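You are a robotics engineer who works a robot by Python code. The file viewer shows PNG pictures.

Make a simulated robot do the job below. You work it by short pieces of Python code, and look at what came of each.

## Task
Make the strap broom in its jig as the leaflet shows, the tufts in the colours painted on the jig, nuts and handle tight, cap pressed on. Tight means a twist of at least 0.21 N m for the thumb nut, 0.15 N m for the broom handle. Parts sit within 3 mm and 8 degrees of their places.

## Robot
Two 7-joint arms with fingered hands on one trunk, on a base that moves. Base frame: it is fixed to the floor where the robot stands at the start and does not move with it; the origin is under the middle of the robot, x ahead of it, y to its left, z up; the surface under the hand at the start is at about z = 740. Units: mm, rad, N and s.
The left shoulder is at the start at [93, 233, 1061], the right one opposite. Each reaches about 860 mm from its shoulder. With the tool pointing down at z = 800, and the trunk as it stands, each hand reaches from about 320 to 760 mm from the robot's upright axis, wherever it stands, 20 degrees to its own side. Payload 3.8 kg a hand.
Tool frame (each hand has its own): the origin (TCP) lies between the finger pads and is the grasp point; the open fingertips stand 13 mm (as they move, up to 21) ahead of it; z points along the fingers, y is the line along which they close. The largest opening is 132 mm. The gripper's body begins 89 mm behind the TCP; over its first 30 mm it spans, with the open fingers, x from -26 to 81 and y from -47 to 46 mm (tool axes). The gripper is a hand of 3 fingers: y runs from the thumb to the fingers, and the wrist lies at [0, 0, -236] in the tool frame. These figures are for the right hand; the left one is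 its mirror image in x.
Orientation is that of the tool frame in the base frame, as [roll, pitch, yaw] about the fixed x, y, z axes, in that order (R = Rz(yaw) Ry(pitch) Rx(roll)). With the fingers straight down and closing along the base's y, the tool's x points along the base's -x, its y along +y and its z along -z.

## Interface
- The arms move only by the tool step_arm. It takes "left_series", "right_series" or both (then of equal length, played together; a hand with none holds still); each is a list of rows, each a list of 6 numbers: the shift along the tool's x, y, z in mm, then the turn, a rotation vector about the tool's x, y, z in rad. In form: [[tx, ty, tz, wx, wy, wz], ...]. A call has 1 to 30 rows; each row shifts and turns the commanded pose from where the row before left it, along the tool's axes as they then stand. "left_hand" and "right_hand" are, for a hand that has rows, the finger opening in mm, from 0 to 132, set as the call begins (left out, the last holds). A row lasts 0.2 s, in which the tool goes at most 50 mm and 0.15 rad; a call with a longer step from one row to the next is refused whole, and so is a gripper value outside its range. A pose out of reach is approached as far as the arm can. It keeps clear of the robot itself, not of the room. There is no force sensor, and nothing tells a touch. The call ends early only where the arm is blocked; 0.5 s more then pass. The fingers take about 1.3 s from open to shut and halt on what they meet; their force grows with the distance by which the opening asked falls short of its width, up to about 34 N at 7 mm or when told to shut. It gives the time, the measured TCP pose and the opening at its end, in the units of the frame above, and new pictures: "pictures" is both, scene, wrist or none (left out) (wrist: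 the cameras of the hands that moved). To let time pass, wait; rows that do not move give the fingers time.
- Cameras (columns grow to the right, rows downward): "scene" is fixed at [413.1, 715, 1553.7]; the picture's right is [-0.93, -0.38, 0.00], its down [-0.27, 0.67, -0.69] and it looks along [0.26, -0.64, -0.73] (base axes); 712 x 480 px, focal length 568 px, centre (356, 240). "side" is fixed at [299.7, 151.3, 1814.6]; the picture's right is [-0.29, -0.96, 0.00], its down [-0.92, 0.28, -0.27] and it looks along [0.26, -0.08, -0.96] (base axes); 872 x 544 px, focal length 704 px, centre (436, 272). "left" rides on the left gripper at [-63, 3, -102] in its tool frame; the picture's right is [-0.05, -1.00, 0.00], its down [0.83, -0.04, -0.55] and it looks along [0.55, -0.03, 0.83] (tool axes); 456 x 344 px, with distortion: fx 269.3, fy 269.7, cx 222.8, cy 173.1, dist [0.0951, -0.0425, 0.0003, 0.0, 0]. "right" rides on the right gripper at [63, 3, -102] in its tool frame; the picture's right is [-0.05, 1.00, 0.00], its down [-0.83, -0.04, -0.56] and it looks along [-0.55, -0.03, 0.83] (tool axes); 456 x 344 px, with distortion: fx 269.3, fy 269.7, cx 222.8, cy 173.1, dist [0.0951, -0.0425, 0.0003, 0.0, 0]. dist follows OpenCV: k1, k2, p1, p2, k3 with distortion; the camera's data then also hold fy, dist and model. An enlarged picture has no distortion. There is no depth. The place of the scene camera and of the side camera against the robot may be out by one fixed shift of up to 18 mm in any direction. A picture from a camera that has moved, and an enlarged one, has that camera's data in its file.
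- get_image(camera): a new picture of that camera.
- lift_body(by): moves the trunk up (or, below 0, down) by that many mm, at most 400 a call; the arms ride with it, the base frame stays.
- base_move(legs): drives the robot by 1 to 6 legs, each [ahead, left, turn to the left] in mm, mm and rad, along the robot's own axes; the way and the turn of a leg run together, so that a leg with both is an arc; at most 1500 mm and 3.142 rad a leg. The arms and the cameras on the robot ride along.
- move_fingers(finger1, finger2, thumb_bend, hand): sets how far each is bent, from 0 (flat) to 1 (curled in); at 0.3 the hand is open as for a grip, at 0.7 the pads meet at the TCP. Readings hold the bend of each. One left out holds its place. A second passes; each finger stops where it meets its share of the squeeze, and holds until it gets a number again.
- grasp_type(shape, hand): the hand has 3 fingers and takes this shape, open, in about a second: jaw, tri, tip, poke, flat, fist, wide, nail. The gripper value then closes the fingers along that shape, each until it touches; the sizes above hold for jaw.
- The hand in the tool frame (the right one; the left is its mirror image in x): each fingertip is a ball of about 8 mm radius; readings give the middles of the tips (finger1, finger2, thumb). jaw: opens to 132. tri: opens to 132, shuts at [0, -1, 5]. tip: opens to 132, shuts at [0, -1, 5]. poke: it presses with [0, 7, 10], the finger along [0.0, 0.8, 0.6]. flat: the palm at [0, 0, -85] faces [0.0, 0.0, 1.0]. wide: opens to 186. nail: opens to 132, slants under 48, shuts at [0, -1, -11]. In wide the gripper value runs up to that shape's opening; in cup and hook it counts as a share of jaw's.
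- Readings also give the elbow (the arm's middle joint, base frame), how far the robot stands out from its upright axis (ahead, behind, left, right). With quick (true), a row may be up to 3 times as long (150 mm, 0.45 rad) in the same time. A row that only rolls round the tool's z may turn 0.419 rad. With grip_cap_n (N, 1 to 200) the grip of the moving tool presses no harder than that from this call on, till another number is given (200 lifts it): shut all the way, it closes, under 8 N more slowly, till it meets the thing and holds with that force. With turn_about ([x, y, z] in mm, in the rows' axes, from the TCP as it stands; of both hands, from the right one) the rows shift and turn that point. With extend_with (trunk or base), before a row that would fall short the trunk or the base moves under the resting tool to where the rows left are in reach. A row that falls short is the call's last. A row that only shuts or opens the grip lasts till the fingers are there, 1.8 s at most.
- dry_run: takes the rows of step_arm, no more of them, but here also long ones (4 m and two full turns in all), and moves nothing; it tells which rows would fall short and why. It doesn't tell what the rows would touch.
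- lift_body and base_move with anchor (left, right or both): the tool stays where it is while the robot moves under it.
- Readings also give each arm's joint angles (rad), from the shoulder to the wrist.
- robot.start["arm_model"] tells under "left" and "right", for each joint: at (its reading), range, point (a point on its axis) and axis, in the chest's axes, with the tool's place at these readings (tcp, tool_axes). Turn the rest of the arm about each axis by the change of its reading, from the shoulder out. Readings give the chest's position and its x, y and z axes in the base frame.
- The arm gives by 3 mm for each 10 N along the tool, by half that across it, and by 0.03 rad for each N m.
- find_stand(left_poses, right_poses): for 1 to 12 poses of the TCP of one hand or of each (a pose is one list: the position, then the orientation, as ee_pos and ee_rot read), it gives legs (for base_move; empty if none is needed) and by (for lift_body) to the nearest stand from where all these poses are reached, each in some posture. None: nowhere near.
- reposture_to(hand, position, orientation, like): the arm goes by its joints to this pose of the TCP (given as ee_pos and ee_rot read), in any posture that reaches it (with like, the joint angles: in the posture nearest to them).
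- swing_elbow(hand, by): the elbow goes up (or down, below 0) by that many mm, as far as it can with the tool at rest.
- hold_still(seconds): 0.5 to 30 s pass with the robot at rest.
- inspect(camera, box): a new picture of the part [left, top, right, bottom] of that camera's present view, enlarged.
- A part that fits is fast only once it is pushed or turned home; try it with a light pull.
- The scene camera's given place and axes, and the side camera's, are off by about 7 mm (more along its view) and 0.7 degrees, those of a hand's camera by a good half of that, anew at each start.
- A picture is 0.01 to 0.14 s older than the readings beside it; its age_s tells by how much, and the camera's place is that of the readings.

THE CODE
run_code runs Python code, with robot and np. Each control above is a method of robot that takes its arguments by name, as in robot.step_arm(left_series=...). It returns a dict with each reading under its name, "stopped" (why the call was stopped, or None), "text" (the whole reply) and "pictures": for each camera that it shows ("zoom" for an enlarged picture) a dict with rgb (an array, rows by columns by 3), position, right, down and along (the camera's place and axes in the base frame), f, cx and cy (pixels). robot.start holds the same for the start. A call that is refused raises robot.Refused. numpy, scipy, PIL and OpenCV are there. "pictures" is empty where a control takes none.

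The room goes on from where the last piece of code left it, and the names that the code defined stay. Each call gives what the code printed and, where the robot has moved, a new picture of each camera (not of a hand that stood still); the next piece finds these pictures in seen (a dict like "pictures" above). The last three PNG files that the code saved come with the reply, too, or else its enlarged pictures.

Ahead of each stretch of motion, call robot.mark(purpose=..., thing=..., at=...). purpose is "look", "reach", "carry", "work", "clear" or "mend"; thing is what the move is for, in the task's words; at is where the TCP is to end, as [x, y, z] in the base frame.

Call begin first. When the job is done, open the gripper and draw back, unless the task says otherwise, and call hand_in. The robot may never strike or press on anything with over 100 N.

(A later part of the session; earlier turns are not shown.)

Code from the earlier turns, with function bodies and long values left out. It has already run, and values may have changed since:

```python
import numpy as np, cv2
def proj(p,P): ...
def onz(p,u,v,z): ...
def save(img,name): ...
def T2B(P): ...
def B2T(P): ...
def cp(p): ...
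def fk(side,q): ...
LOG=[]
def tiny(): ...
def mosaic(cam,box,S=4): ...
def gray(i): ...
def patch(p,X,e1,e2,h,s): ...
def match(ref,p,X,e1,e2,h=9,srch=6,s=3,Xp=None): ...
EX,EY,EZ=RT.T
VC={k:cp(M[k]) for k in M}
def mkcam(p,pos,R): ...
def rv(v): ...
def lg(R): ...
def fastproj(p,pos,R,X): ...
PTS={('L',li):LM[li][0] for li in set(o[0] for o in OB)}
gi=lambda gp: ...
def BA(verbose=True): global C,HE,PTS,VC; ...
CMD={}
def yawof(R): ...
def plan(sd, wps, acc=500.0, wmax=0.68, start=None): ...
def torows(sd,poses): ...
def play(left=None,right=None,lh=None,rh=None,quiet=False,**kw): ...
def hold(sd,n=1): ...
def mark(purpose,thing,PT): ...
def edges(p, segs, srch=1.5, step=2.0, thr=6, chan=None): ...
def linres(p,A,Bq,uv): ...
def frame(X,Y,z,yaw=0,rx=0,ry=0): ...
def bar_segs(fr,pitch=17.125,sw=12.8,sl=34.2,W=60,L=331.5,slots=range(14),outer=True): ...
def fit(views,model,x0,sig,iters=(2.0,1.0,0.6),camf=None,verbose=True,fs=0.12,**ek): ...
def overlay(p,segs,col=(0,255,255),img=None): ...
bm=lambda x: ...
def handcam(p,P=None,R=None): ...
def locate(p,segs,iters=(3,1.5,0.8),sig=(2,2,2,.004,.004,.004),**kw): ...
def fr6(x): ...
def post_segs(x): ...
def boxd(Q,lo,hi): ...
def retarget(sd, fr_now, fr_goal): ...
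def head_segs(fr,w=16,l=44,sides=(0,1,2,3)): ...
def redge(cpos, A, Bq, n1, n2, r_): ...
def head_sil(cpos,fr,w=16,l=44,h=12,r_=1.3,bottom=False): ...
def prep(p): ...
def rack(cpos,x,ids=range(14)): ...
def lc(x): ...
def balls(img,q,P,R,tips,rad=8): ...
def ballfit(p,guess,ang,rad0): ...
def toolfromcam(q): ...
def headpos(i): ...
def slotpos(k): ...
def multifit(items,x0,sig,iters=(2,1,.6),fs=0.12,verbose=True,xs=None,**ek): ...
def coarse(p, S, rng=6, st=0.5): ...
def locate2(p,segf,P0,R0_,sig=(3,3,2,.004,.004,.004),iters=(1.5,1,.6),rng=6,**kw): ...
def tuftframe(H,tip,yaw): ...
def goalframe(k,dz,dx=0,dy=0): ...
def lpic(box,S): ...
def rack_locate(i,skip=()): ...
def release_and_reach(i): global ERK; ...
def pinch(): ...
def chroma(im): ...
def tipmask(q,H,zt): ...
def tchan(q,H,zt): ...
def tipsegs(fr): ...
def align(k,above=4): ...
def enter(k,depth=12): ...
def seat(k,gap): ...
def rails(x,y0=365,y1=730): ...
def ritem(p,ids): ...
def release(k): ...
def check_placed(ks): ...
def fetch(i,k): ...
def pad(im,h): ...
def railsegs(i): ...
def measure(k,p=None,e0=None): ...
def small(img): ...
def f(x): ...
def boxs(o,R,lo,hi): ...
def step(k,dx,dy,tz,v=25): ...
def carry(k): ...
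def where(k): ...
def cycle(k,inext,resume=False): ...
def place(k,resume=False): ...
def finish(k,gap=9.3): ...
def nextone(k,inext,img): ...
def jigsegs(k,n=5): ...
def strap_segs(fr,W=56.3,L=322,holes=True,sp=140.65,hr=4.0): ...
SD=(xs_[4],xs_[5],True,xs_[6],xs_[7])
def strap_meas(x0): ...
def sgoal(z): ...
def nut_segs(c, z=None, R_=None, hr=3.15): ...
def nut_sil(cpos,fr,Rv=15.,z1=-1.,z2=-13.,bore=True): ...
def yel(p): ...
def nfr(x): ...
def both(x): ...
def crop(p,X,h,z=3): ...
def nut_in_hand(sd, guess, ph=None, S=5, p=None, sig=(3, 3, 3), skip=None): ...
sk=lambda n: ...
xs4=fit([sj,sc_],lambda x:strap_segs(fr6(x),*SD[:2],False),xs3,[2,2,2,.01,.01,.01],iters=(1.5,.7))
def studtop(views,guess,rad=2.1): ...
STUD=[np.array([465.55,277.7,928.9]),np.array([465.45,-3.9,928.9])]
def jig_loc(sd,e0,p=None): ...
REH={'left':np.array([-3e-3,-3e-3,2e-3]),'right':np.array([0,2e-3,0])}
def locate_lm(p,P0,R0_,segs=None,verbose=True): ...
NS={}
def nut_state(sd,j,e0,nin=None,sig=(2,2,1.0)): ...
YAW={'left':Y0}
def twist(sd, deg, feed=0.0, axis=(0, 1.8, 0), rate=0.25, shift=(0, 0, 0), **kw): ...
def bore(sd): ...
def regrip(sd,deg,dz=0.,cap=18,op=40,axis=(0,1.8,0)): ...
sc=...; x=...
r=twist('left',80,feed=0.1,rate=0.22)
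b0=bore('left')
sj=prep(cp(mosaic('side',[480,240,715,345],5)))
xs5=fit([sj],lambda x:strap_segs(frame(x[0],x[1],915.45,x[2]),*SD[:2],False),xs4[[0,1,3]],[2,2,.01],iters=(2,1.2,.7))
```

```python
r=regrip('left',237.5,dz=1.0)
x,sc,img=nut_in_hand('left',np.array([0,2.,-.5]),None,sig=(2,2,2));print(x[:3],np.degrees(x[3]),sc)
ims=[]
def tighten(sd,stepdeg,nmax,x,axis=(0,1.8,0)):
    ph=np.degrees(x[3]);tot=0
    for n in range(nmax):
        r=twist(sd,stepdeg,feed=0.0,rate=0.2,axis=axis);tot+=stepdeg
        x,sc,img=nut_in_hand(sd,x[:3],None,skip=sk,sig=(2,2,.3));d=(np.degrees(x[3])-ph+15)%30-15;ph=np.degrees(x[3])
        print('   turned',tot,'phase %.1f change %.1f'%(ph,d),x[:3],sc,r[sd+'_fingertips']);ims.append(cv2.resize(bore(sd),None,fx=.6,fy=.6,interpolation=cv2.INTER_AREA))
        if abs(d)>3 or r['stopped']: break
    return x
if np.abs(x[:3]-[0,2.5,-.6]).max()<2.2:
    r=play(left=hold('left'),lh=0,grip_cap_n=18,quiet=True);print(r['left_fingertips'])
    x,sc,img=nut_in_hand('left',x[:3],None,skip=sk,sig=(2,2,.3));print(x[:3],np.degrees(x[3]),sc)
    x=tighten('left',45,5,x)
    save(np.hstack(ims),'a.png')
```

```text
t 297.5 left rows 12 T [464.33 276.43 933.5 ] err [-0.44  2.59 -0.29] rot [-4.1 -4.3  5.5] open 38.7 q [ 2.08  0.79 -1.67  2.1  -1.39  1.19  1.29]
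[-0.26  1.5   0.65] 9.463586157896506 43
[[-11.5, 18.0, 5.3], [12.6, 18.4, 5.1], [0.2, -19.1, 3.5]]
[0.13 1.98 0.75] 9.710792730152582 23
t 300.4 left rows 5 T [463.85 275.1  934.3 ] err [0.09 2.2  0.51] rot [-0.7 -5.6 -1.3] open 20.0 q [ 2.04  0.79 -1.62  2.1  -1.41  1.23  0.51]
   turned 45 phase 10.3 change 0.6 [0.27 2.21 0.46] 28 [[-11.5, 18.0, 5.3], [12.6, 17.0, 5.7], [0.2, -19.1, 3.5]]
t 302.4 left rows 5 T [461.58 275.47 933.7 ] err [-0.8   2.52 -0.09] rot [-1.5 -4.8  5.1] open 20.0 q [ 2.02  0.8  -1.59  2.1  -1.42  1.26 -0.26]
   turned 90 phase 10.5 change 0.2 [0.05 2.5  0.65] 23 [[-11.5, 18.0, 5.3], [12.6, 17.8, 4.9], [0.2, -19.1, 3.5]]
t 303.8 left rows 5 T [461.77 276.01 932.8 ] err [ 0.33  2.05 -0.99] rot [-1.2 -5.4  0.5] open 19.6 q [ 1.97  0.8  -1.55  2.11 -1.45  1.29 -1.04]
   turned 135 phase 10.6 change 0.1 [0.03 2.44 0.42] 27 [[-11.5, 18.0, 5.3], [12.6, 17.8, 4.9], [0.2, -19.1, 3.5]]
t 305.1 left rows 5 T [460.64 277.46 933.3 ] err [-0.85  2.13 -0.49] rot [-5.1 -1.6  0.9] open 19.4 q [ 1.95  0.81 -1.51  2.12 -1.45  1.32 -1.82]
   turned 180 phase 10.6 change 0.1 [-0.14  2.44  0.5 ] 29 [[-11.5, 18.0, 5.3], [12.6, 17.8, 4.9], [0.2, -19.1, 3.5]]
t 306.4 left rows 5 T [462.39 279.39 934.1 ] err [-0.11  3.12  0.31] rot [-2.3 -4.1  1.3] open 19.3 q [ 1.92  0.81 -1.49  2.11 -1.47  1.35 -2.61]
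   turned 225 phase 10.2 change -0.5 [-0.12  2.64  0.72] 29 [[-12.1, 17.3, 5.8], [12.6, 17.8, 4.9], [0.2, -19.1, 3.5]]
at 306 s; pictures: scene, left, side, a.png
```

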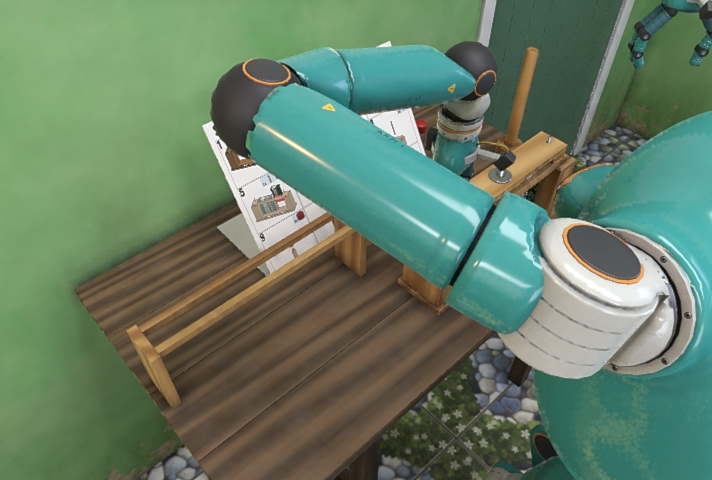

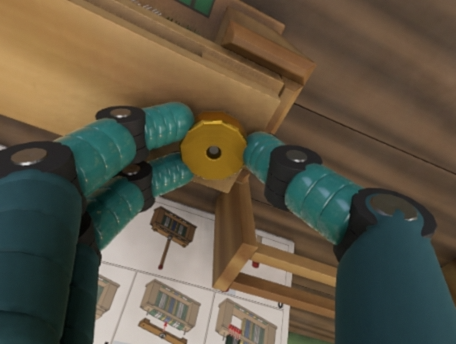

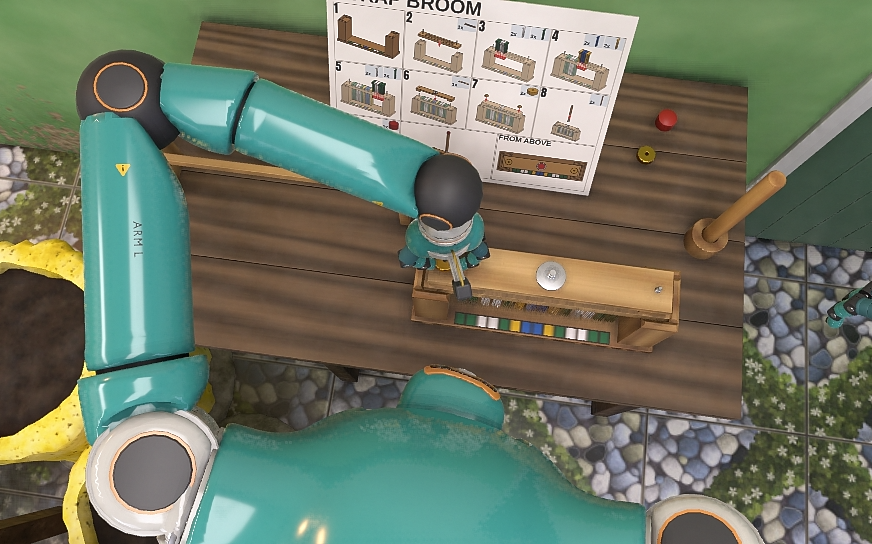

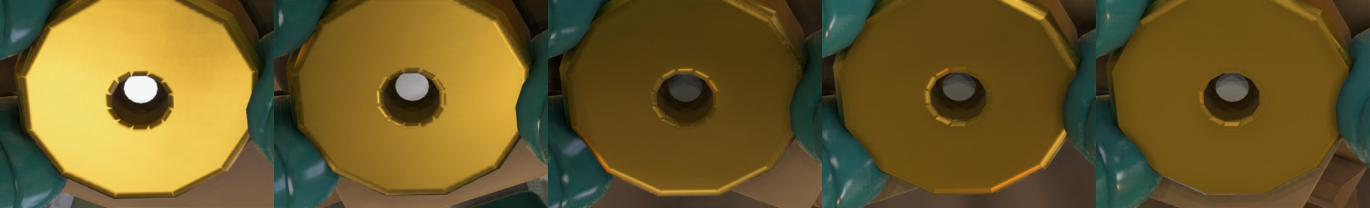

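```python
off=nut_state('left',0,np.array([1.0,5,-2]),nin=x[:3],sig=(2,2,.3))
b1=bore('left')
def mid(im): return cv2.resize(im[110:260,130:300],None,fx=3,fy=3,interpolation=cv2.INTER_CUBIC)
save(np.hstack([mid(b0),mid(b1)]),'a.png')
sn=prep(cp(mosaic('side',[415,235,475,295],6)));u,v=proj(sn,T2B(STUD[0]))[0].astype(int)
save(cv2.resize(sn['rgb'][v-80:v+200,u-150:u+200],None,fx=2,fy=2,interpolation=cv2.INTER_CUBIC),'b.png')
print(LOG[-1]['text'])
```

```text
landmarks {'leaf': 9} med px 0.06
nut in hand [-0.07  2.63  0.83] phase 10.1 28 | bottom-stud [ -0.66   0.42 -13.78] err [ 1.47  4.37 -2.85] rot [-2.6 -3.5  5.1]
t: 306.4
left_ee_pos: [537.3, 56.3, 934.1]
left_ee_rot: [3.138, -0.003, -0.08]
left_opening: 19.3
left_shape: jaw
left_bend: [0.64, 0.64, 0.64]
left_fingertips: [[-12.1, 17.3, 5.8], [12.6, 17.8, 4.9], [0.2, -19.1, 3.5]]
left_joint angles: [1.918, 0.805, -1.485, 2.112, -1.47, 1.349, -2.609]
left_elbow: [678.4, 313.6, 1229.0]
right_ee_pos: [269.9, -364.0, 1032.0]
right_ee_rot: [-3.139, -0.002, 1.912]
right_opening: 83.2
right_shape: jaw
right_bend: [0.45, 0.45, 0.45]
right_fingertips: [[12.3, 50.0, 4.6], [-11.2, 50.1, 4.9], [-0.5, -51.1, 3.9]]
right_joint angles: [1.389, 2.155, -1.105, 2.103, 1.974, -1.461, -0.497]
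right_elbow: [-19.2, -295.1, 1289.7]
left joints allow a turn about the tool's z of: [0.349, -6.283]
trunk travel left (down, up): [-451.0, 31.0]
robot x, y, heading: [209.6, 187.4, -0.488]
stands out: [425.0, 280.0, 391.0, 607.0]
chest position: [216.5, 185.4, 1155.7]
chest axes: [[0.8537, -0.4521, -0.2587], [0.468, 0.8837, 0.0002], [0.2285, -0.1212, 0.966]]
at 306 s; pictures: a.png, b.png
```

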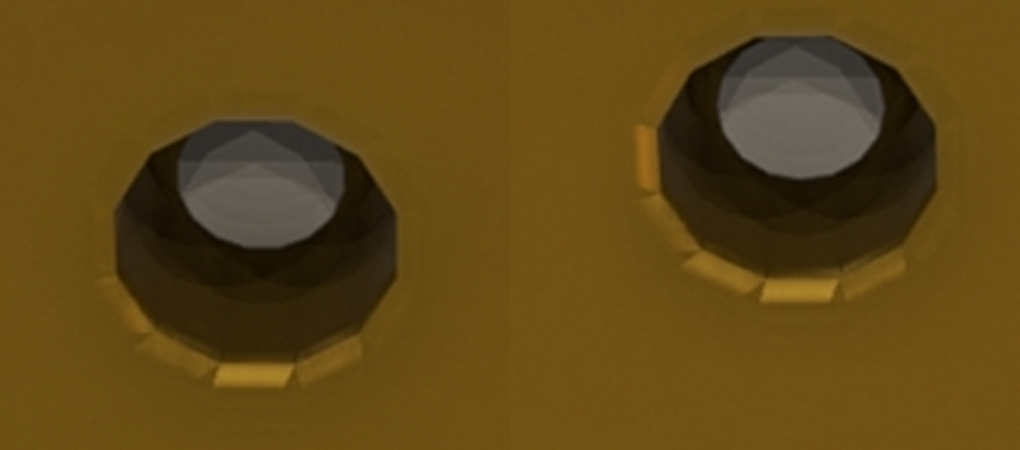

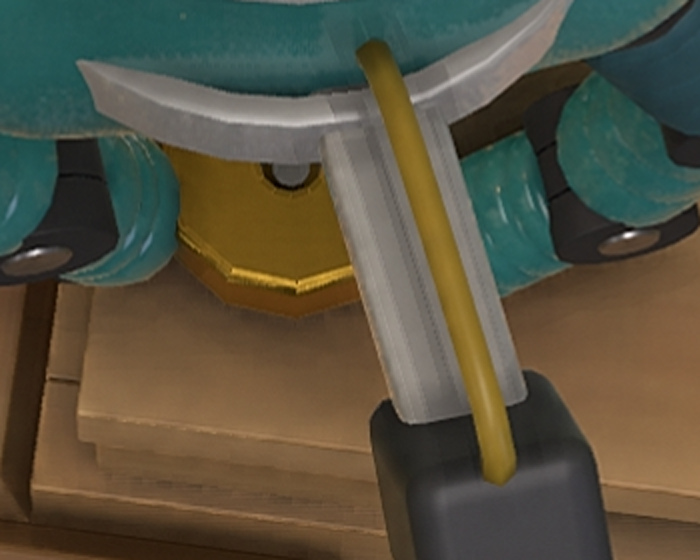

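```python
r=regrip('left',305,dz=-0.8)
x,sc,img=nut_in_hand('left',np.array([0,2.,-.2]),None,sig=(2,2,2));print(x[:3],np.degrees(x[3]),sc)
ims=[]
if np.abs(x[:3]-[0,2.5,-.4]).max()<2.2:
    r=play(left=hold('left'),lh=0,grip_cap_n=18,quiet=True);print(r['left_fingertips'])
    x,sc,img=nut_in_hand('left',x[:3],None,skip=sk,sig=(2,2,.3));print(x[:3],np.degrees(x[3]),sc)
    x=tighten('left',105,3,x)
    save(np.hstack([cv2.resize(i[40:170,70:200],None,fx=2.5,fy=2.5,interpolation=cv2.INTER_CUBIC) for i in ims]),'a.png')
```

```text
t 311.8 left rows 16 T [464.17 279.12 932.8 ] err [ 0.02  3.05 -0.19] rot [-2.  -2.2  1.3] open 39.2 q [ 2.18  0.79 -1.78  2.11 -1.34  1.1   2.67]
[ 1.23  3.03 -0.3 ] 15.167649468853357 50
[[-12.2, 18.1, 4.6], [12.1, 20.5, 4.6], [0.1, -18.5, 3.4]]
[ 1.52  3.49 -0.4 ] 15.15698012953142 28
t 315.9 left rows 11 T [464.44 275.49 932.1 ] err [ 0.14  2.27 -0.89] rot [-3.9  0.6 -4.1] open 21.5 q [ 2.05  0.8  -1.63  2.1  -1.4   1.22  0.85]
   turned 105 phase 14.3 change -0.8 [ 1.37  3.47 -0.25] 23 [[-12.2, 18.1, 4.6], [12.5, 18.9, 5.1], [0.1, -18.5, 3.4]]
t 318.4 left rows 11 T [461.28 276.11 931.  ] err [-0.22  2.29 -1.99] rot [-6.1 -1.1 -4.7] open 20.1 q [ 1.96  0.8  -1.55  2.1  -1.45  1.29 -0.96]
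   turned 210 phase 13.5 change -0.9 [ 1.25  3.13 -0.44] 27 [[-12.3, 17.1, 5.3], [12.4, 17.1, 3.8], [0.6, -15.5, 3.5]]
t 321.0 left rows 11 T [463.45 279.01 931.9 ] err [ 0.65  2.65 -1.09] rot [-3.7  5.4  3.9] open 19.7 q [ 1.9   0.8  -1.48  2.1  -1.47  1.35 -2.79]
   turned 315 phase 9.0 change -4.4 [ 1.38  3.6  -0.29] 26 [[-12.3, 17.1, 5.3], [12.0, 17.2, 4.6], [0.6, -15.5, 3.5]]
at 321 s; pictures: scene, left, side, a.png
```

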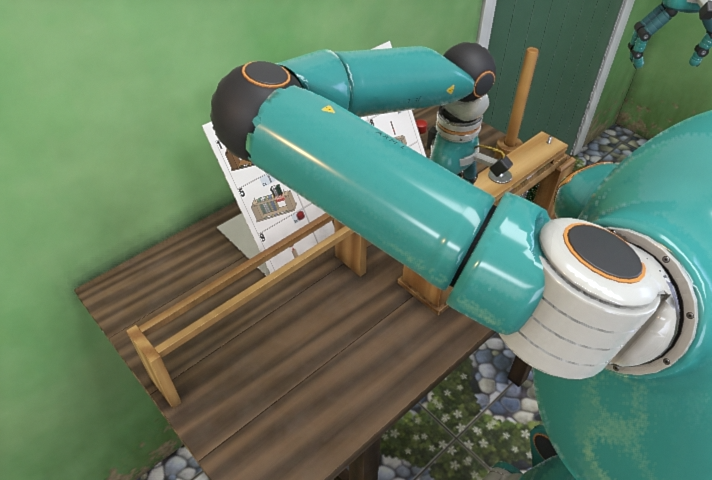

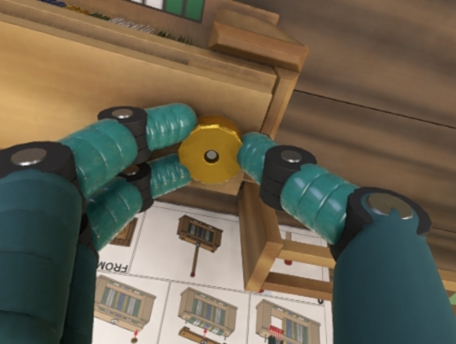

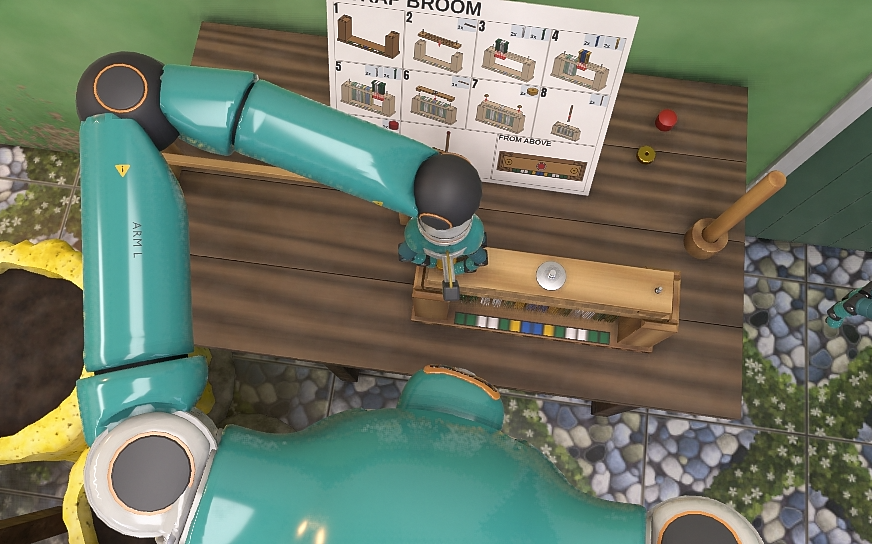

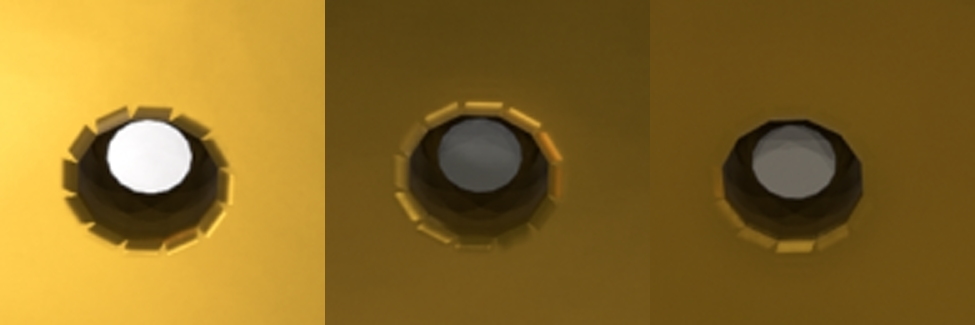

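```python
def campose(sd,e0):
    p=prep(mosaic(sd,[0,0,456,344],2));return locate_lm(p,CMD[sd][0]+T2B(e0),rv(T2B(REH[sd]))@CMD[sd][1])
_,P1,R1=campose('left',[1.5,4.5,-2.5]);x1=x.copy()
r0=LOG[-1]
r=play(left=hold('left'),lh=40)
_,P2,R2=campose('left',[1.5,4.5,-2.5])
print('spring-back',B2T(P2-P1),B2T(lg(R2@R1.T))*1000)
x,sc,img=nut_in_hand('left',np.array([0,2.,-.2]),None,sig=(2,2,2));print(x[:3],np.degrees(x[3]),sc)
print('nut top',B2T(P2+R2@x[:3]))
save(img[150:600,80:560],'a.png')
```

```text
landmarks {'leaf': 11} med px 0.07
t 322.1 left rows 1 T [461.74 280.3  932.7 ] err [-1.06  3.94 -0.29] rot [-1.9  1.7 -3.1] open 40.7 q [ 1.9   0.8  -1.48  2.11 -1.47  1.35 -2.79]
landmarks {'leaf': 14} med px 0.05
spring-back [-0.6   0.47  1.78] [ 1.67  0.21 -6.1 ]
[2.04 4.28 0.93] 7.7547847559489815 56
nut top [465.24 278.21 929.1 ]
at 322 s; pictures: scene, left, side, a.png
```

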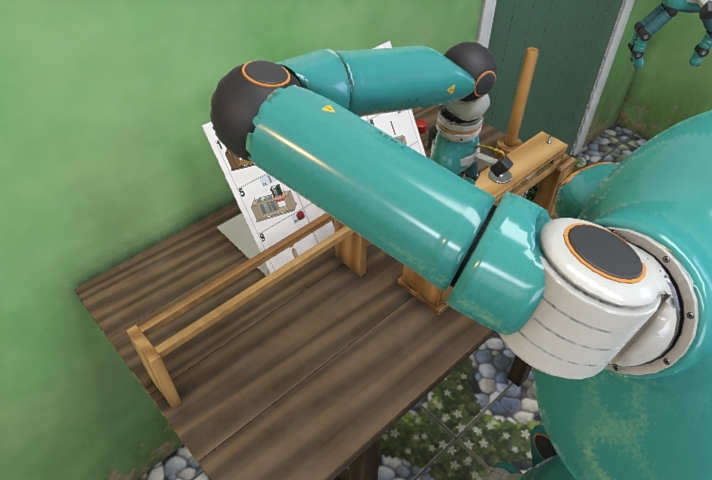

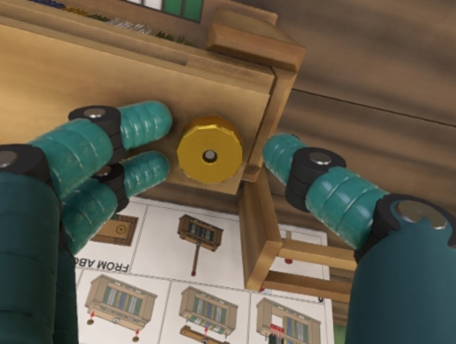

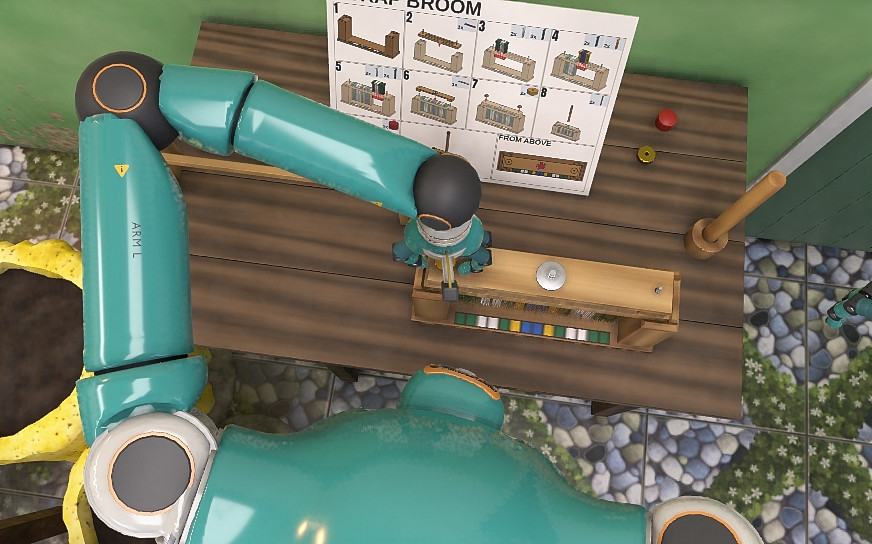

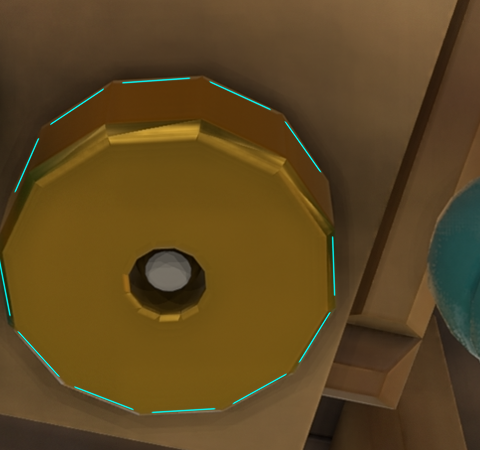

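```python
def rewind(sd,deg,nin,want=(0.4,3.0,-0.5),axis=(0,1.8,0)):
    P,R=CMD[sd];d=R@(np.array(nin)-want);c=P+R@np.array(axis,float);n=int(np.ceil(abs(np.radians(deg))/0.38))+1
    w=np.ones(n);w[0]=w[-1]=0.5;u=np.cumsum(w)/w.sum();poses=[]
    for s_ in u:
        Rz=rv([0,0,np.radians(deg)*s_]);poses.append((c+Rz@(P-c)+d*min(1,s_*4),Rz@R))
    YAW[sd]+=deg
    return play(**{sd:poses},quick=True)
r=rewind('left',67.3,x[:3])
x,sc,img=nut_in_hand('left',np.array([0,2.,-.2]),None,sig=(2,2,2));print(x[:3],np.degrees(x[3]),sc)
ims=[]
if np.abs(x[:3]-[0.4,3,-.5]).max()<2.2:
    r=play(left=hold('left'),lh=0,grip_cap_n=34,quiet=True);print(r['left_fingertips'])
    x,sc,img=nut_in_hand('left',x[:3],None,skip=sk,sig=(2,2,.3));print(x[:3],np.degrees(x[3]),sc);ims.append(cv2.resize(bore('left'),None,fx=.6,fy=.6,interpolation=cv2.INTER_AREA))
    for n in range(3):
        ph=np.degrees(x[3]);x=tighten('left',22,1,x);d=(np.degrees(x[3])-ph-4)%30-26
        print('slip',d)
        if d<-17: break
    _,P1,R1=campose('left',[1.5,4.5,-2.5]);print('rot',B2T(lg(R1@CMD['left'][1].T))*1000)
    save(np.hstack(ims),'a.png')
```

```text
t 323.6 left rows 5 T [462.18 278.41 932.3 ] err [-1.03  4.4   0.75] rot [-1.1 -0.4  2.3] open 40.7 q [ 1.94  0.8  -1.53  2.1  -1.46  1.31 -1.62]
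[-0.02  2.13  0.15] 15.279556335081525 54
[[-11.7, 20.2, 5.0], [12.2, 18.9, 5.2], [-0.2, -21.4, 5.0]]
[0.04 1.82 0.1 ] 15.602416608271536 30
t 325.7 left rows 3 T [462.24 276.89 931.1 ] err [-1.25  2.25 -0.45] rot [-2.8 -2.4  4.2] open 22.8 q [ 1.92  0.8  -1.5   2.1  -1.47  1.33 -2.  ]
   turned 22 phase 14.2 change -1.4 [ 0.48  2.67 -0.21] 14 [[-11.5, 18.3, 3.9], [11.7, 18.7, 4.2], [0.2, -18.1, 3.0]]
slip -1.4277240844484638
t 326.6 left rows 3 T [463.11 277.85 930.3 ] err [-0.86  2.73 -1.25] rot [-5.5 -3.7  2.2] open 22.7 q [ 1.93  0.81 -1.5   2.11 -1.47  1.33 -2.38]
   turned 22 phase 10.8 change -3.4 [ 0.18  2.96 -0.43] 27 [[-12.4, 17.6, 5.1], [11.7, 18.7, 4.2], [0.2, -18.1, 3.0]]
slip -3.3518953912650495
t 327.6 left rows 3 T [463.98 278.81 931.6 ] err [-0.62  3.43  0.05] rot [-7.2 -2.6 11.2] open 22.5 q [ 1.91  0.81 -1.48  2.11 -1.47  1.35 -2.76]
   turned 22 phase 8.9 change -1.9 [ 0.08  3.03 -0.54] 27 [[-12.4, 18.9, 4.4], [12.9, 16.6, 2.7], [0.2, -18.1, 3.0]]
slip -1.9465632115234577
landmarks {'leaf': 10} med px 0.06
rot [-7.46 -2.31 13.18]
at 328 s; pictures: scene, left, side, a.png
```

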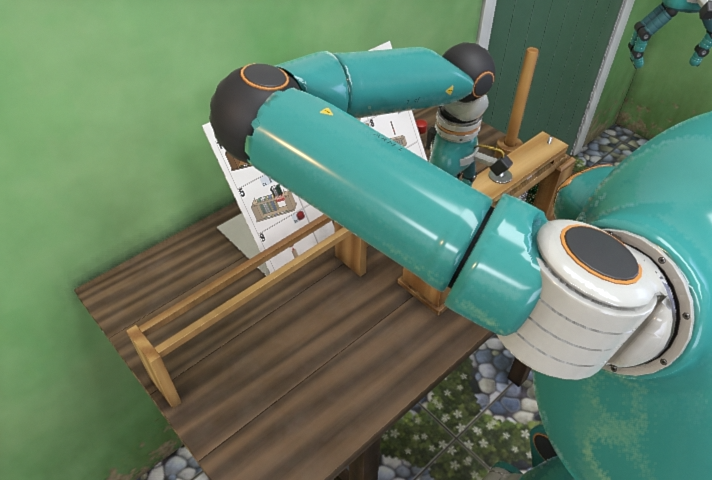

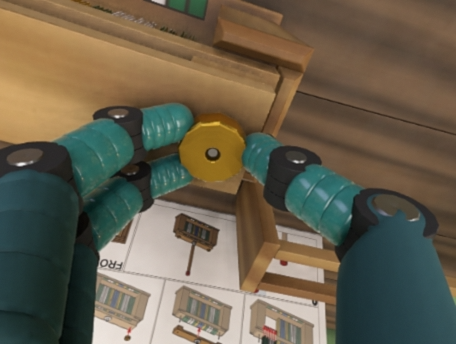

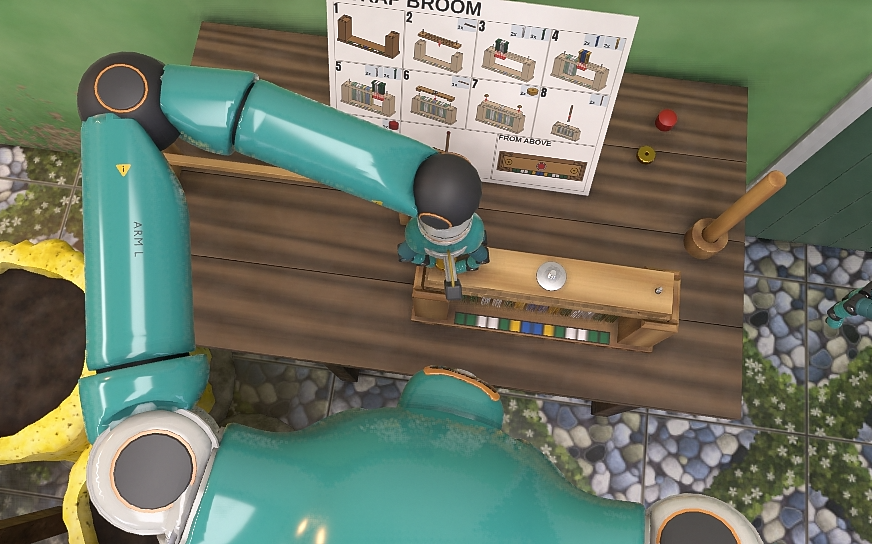

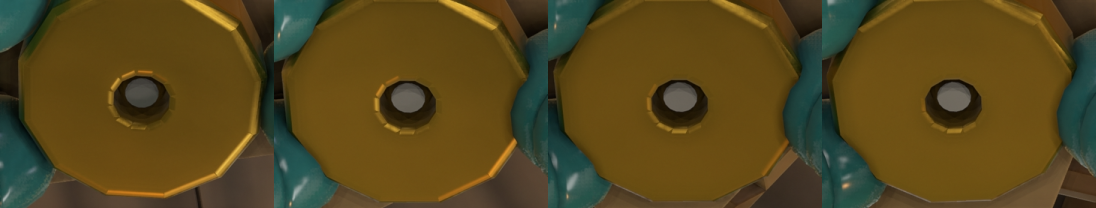

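```python
mark('clear','thumb nut',STUD[0]+[0,0,60])
r=play(left=hold('left'),lh=46)
_,P2,R2=campose('left',[1.5,4.5,-2.5])
print('spring-back',B2T(P2-P1),B2T(lg(R2@R1.T))*1000)
x,sc,img=nut_in_hand('left',np.array([0,2.,-.2]),None,sig=(2,2,2));print(x[:3],np.degrees(x[3]),sc)
print('nut top',B2T(P2+R2@x[:3]))
sj=prep(cp(mosaic('side',[480,240,715,345],5)))
xs5=fit([sj],lambda x:strap_segs(frame(x[0],x[1],915.45,x[2]),*SD[:2],False),xs4[[0,1,3]],[2,2,.01],iters=(2,1.2,.7));print('strap',xs5[:2],xs5[2]*1000)
for li in(76,80,83):
    uv,m=match(VC['side1'],sj,PTS[('L',li)],EX,EY); print(li,round(m,2),B2T(onz(sj,*uv,749.7)-PTS[('L',li)]) if uv is not None else None)
tiny()
```

```text
t 328.8 left rows 1 T [463.94 278.68 932.  ] err [-0.67  3.29  0.45] rot [-4.7  0.   4.2] open 47.2 q [ 1.91  0.81 -1.48  2.11 -1.47  1.36 -2.77]
landmarks {'leaf': 13} med px 0.05
spring-back [ 0.12 -0.27  0.75] [ 2.03  2.34 -9.32]
[ 0.08  2.89 -0.28] 8.443453903380044 55
nut top [465.38 278.   929.08]
fit [(267, np.float64(0.036))]
strap [465.17 137.37] -7.603626673714109
76 0.99 [-0.07  0.   -0.02]
80 1.0 [-0.04  0.03 -0.01]
83 0.99 [-0.06 -0.02 -0.01]
at 329 s; pictures: scene, left, side, a.png
```

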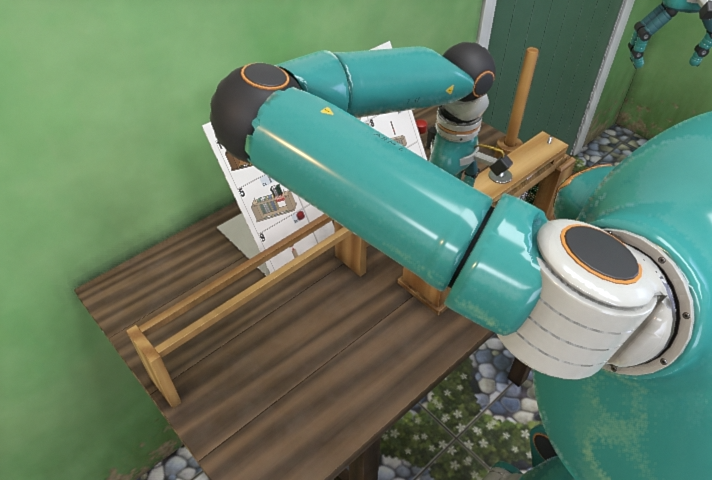

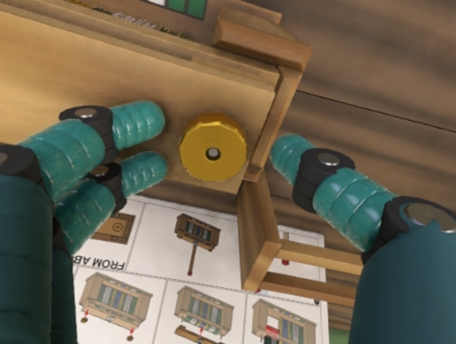

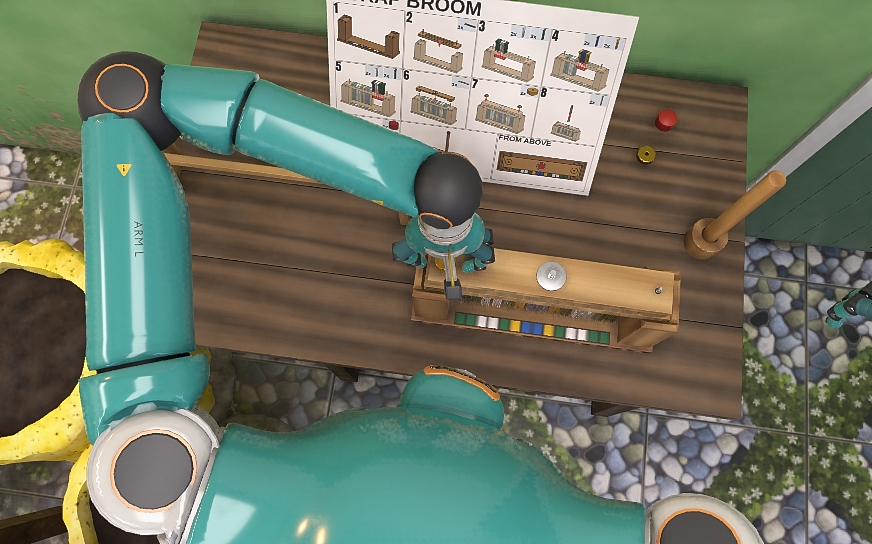

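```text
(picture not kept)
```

```python
NR=np.array([740.98,-20.85,752.25]);print('nut phase',np.degrees(0.19))
c=B2T(CMD['left'][0])
pl=plan('left',[(c+[0,0,75],CMD['left'][1],150,30),([440,540,1030],YAW['left']+45,230)])
YR=176;ER=np.array([-1.5,0,0.5]);g=NR-ER
pr=plan('right',[([540,-50,1060],100,235,90),([g[0]-15,g[1],960],YR-10,235,70),(g+[0,0,110],YR,200,10),(g+[0,0,45],YR,130)],wmax=1.2)
N=max(len(pr),len(pl));pr+=[pr[-1]]*(N-len(pr));pl+=[pl[-1]]*(N-len(pl))
d=robot.dry_run(right_series=torows('right',pr+plan('right',[(g,YR,100)],start=pr[-1]))); print(d['text'])
# arm model check against the handle
def chest_now(r): return np.array(r['chest position']),np.array(r['chest axes']).T
def seg_dist(a,b,c,d):
    u=np.linspace(0,1,40)[:,None];A=a+(b-a)*u;Bq=c+(d-c)*u;return np.linalg.norm(A[:,None]-Bq[None],axis=2).min()
def track(sd,poses,q=None):
    ch=chest_now(LOG[-1]);q=np.array(LOG[-1][sd+'_joint angles']) if q is None else q;out=[]
    for P,R in poses:
        Pc=ch[1].T@(P-ch[0]);Rc=ch[1].T@R
        for it in range(12):
            p,Rr,pts,ax=fk(sd,q);J=np.vstack([np.cross(ax,p-pts).T,300*ax.T]);e=np.r_[Pc-p,300*lg(Rc@Rr.T)]
            q=q+J.T@np.linalg.solve(J@J.T+25*np.eye(6),e)
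        out.append((q.copy(),B2T(pts@ch[1].T+ch[0]),np.linalg.norm(e)))
    return out
HB,HT=np.array([604.6,-118.3,740]),np.array([604.6,-118.3,999])
for q_,pts,e in track('right',pr+plan('right',[(g,YR,100)],start=pr[-1]))[::3]: print(q_,round(e,1),'forearm-handle',round(seg_dist(pts[3],pts[5],HB,HT)),'elbow',pts[3].round(0))
```

```text
nut phase 10.886198107485642
every row is in reach
right fingertips at the last pose, as now bent (base frame): [[611.0, -320.0, 748.0], [623.0, -299.0, 748.0], [705.0, -359.0, 749.0]]
[ 1.4   2.13 -1.08  2.1   1.97 -1.47 -0.5 ] 0.0 forearm-handle 346 elbow [ 115. -276. 1285.]
[ 1.5   1.73 -0.95  2.03  1.89 -1.67 -0.66] 0.0 forearm-handle 311 elbow [ 231. -282. 1244.]
[ 1.59  1.3  -0.97  1.73  1.72 -1.78 -1.2 ] 0.0 forearm-handle 270 elbow [ 352. -230. 1205.]
[ 1.63  0.97 -1.06  1.22  1.53 -1.72 -2.11] 0.0 forearm-handle 204 elbow [ 423. -155. 1173.]
[ 1.59  0.75 -1.13  0.85  1.45 -1.56 -2.66] 0.0 forearm-handle 142 elbow [ 450. -100. 1133.]
[ 1.5   0.64 -1.15  0.68  1.42 -1.42 -2.79] 0.0 forearm-handle 98 elbow [ 453.  -75. 1093.]
[ 1.47  0.58 -1.16  0.57  1.41 -1.36 -2.84] 0.0 forearm-handle 90 elbow [ 453.  -59. 1077.]
at 329 s; pictures: scene, side
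```

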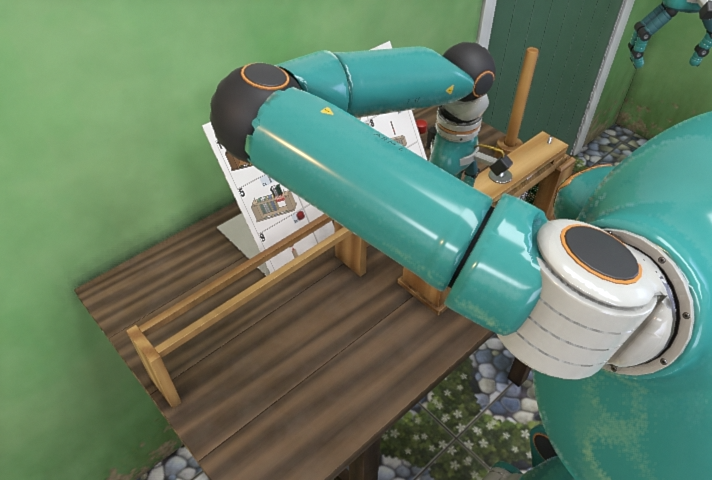

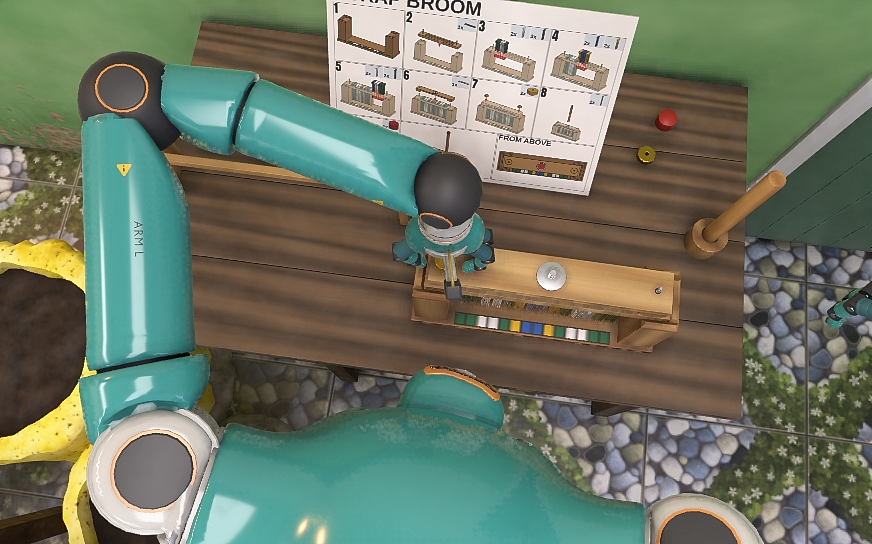

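```python
mark('reach','thumb nut',NR)
r=play(left=pl,right=pr,rh=48,quick=True);YAW['right']=YR;YAW['left']+=45
x,sc,img=nut_in_hand('right',np.array([0,0,45.]),None,p=prep(mosaic('right',[170,40,290,170],5)),sig=(4,4,4));print(x[:3],np.degrees(x[3]),sc,r['right_elbow'])
save(img,'a.png')
sc_=prep(cp(mosaic('scene',[405,170,500,250],6)));u,v=proj(sc_,T2B(STUD[0]))[0].astype(int);save(cv2.resize(sc_['rgb'][v-110:v+150,u-170:u+170],None,fx=1.6,fy=1.6,interpolation=cv2.INTER_CUBIC),'b.png')
```

```text
t 332.6 left rows 17 T [ 438.86  542.11 1030.6 ] err [-1.14  2.11  0.6 ] rot [-5.6 -3.   1.8] open 47.3 q [ 1.96  1.79 -1.43  2.38 -1.2   1.51 -2.68]
t 332.6 right rows 17 T [741.   -21.17 798.6 ] err [-1.48 -0.32  1.85] rot [-0.8  3.7  1.7] open 47.6 q [ 1.49  0.63 -1.18  0.66  1.43 -1.4  -2.8 ]
[-1.16  0.84 44.45] 15.07657756473525 54 [377.8, -257.5, 1091.0]
at 333 s; pictures: scene, right, left, side, a.png, b.png
```

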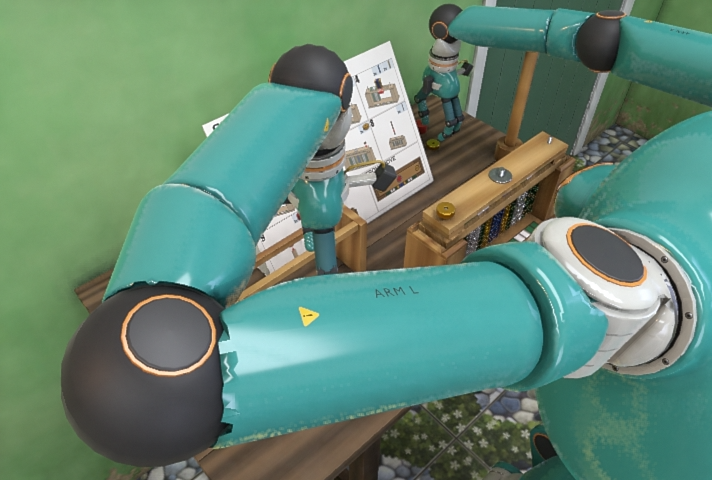

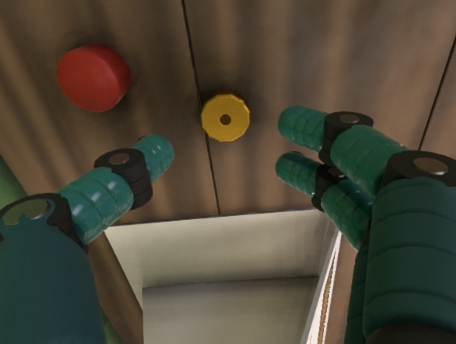

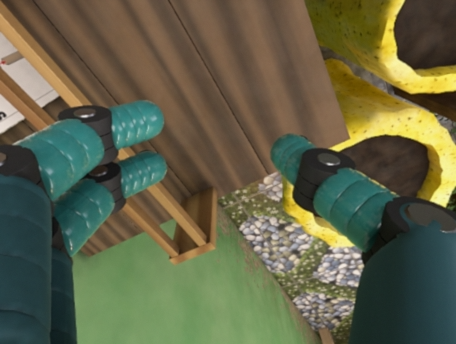

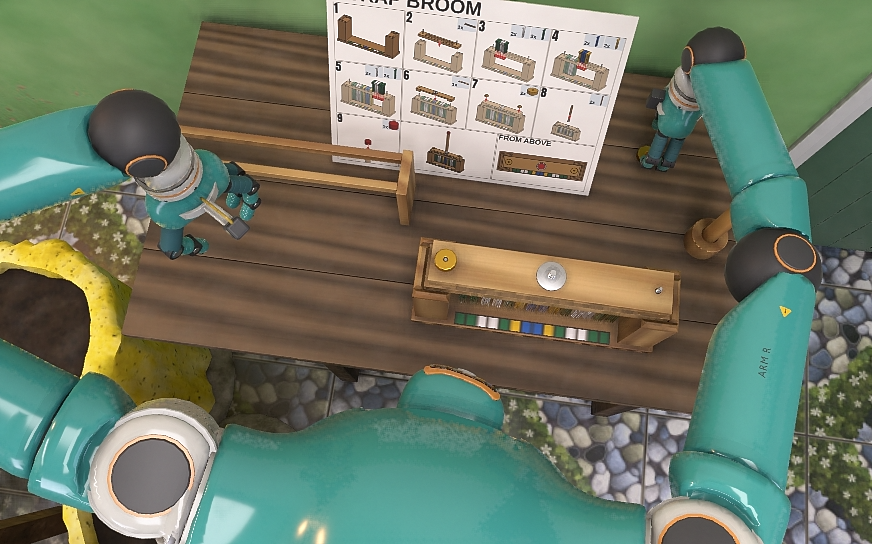

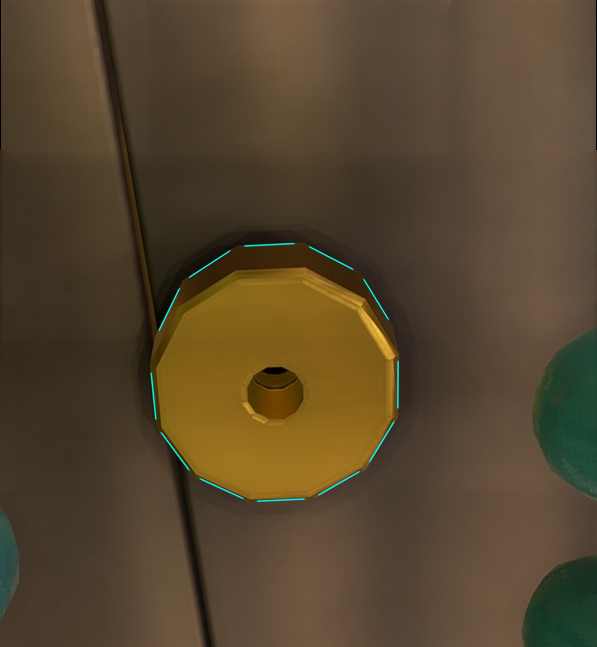

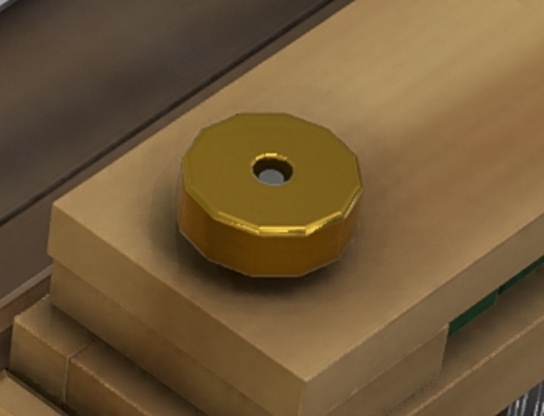

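```python
import inspect as _i
a=robot.get_image(camera='scene')['pictures']['scene']['rgb'];b=robot.get_image(camera='side')['pictures']['side']['rgb'];c=robot.get_image(camera='right')['pictures']['right']['rgb']
save(a,'a.png');save(b,'b.png');save(cv2.resize(c,None,fx=2,fy=2),'c.png')
```

```text
at 333 s; pictures: a.png, b.png, c.png
```

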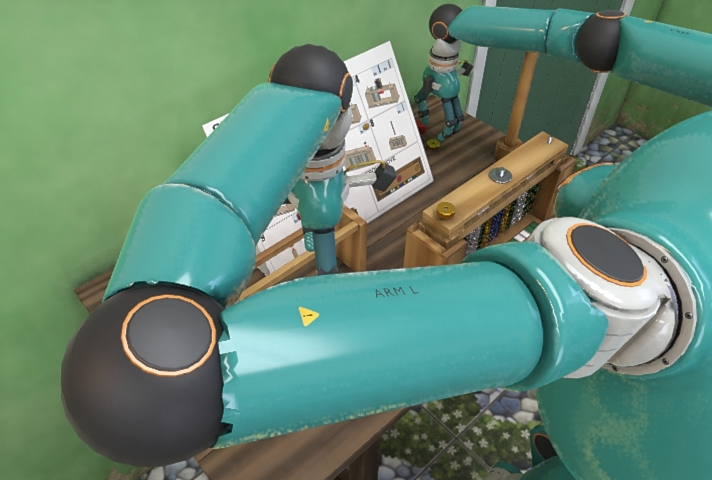

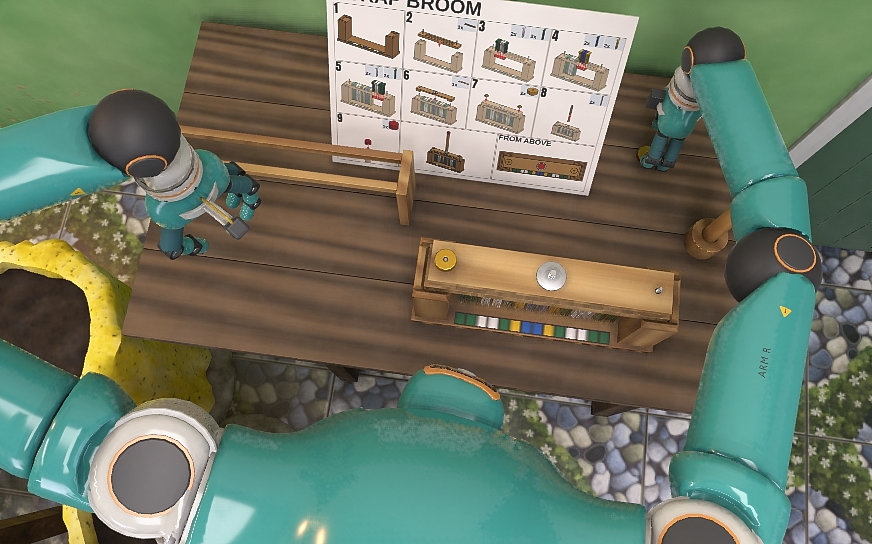

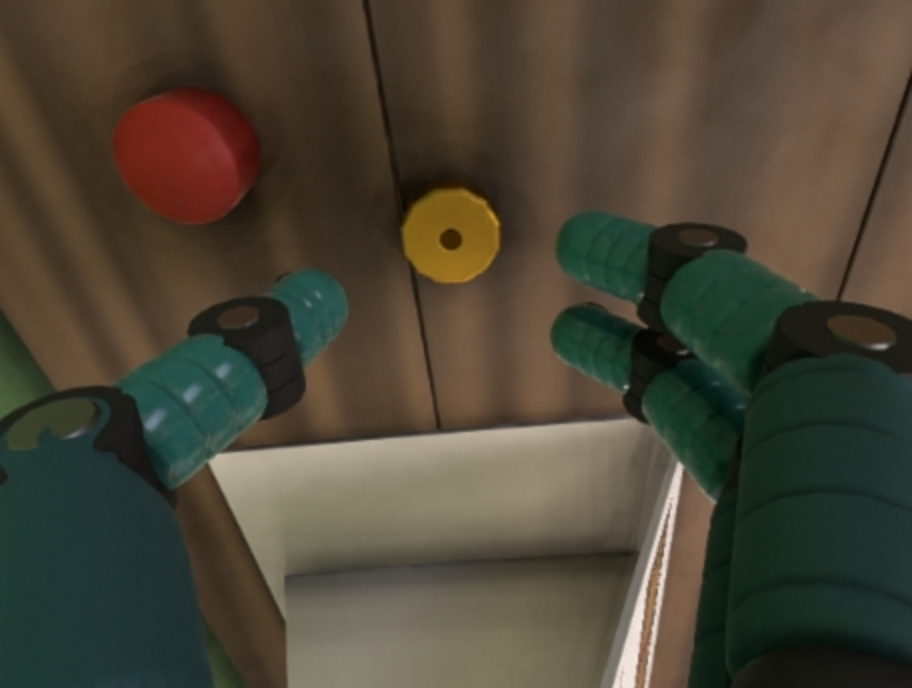

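```python
P,R=CMD['right'];G=B2T(P+R@(x[:3]-np.array([0,1.2,-0.2])));print(G)
mark('reach','thumb nut',G)
r=play(right=plan('right',[(G+[0,0,8],176,70,4),(G,176,25,0)]))
x,sc,img=nut_in_hand('right',(0,1.2,0),None,skip=sk,sig=(3,3,1.5));print(x,np.degrees(x[3]),sc,r['right_fingertips'])
save(img,'a.png')
```

```text
[742.92 -19.72 752.1 ]
t 333.8 right rows 5 T [739.9 -20.7 754.7] err [-3.03 -0.98  2.6 ] rot [-0.6  5.6  1.7] open 47.6 q [ 1.46  0.52 -1.17  0.45  1.42 -1.32 -2.9 ]
[-1.49  1.25  0.67  0.26] 14.87811440411552 25 [[12.8, 31.1, 4.6], [-12.4, 31.6, 5.3], [-0.1, -32.3, 4.2]]
at 334 s; pictures: scene, right, side, a.png
```

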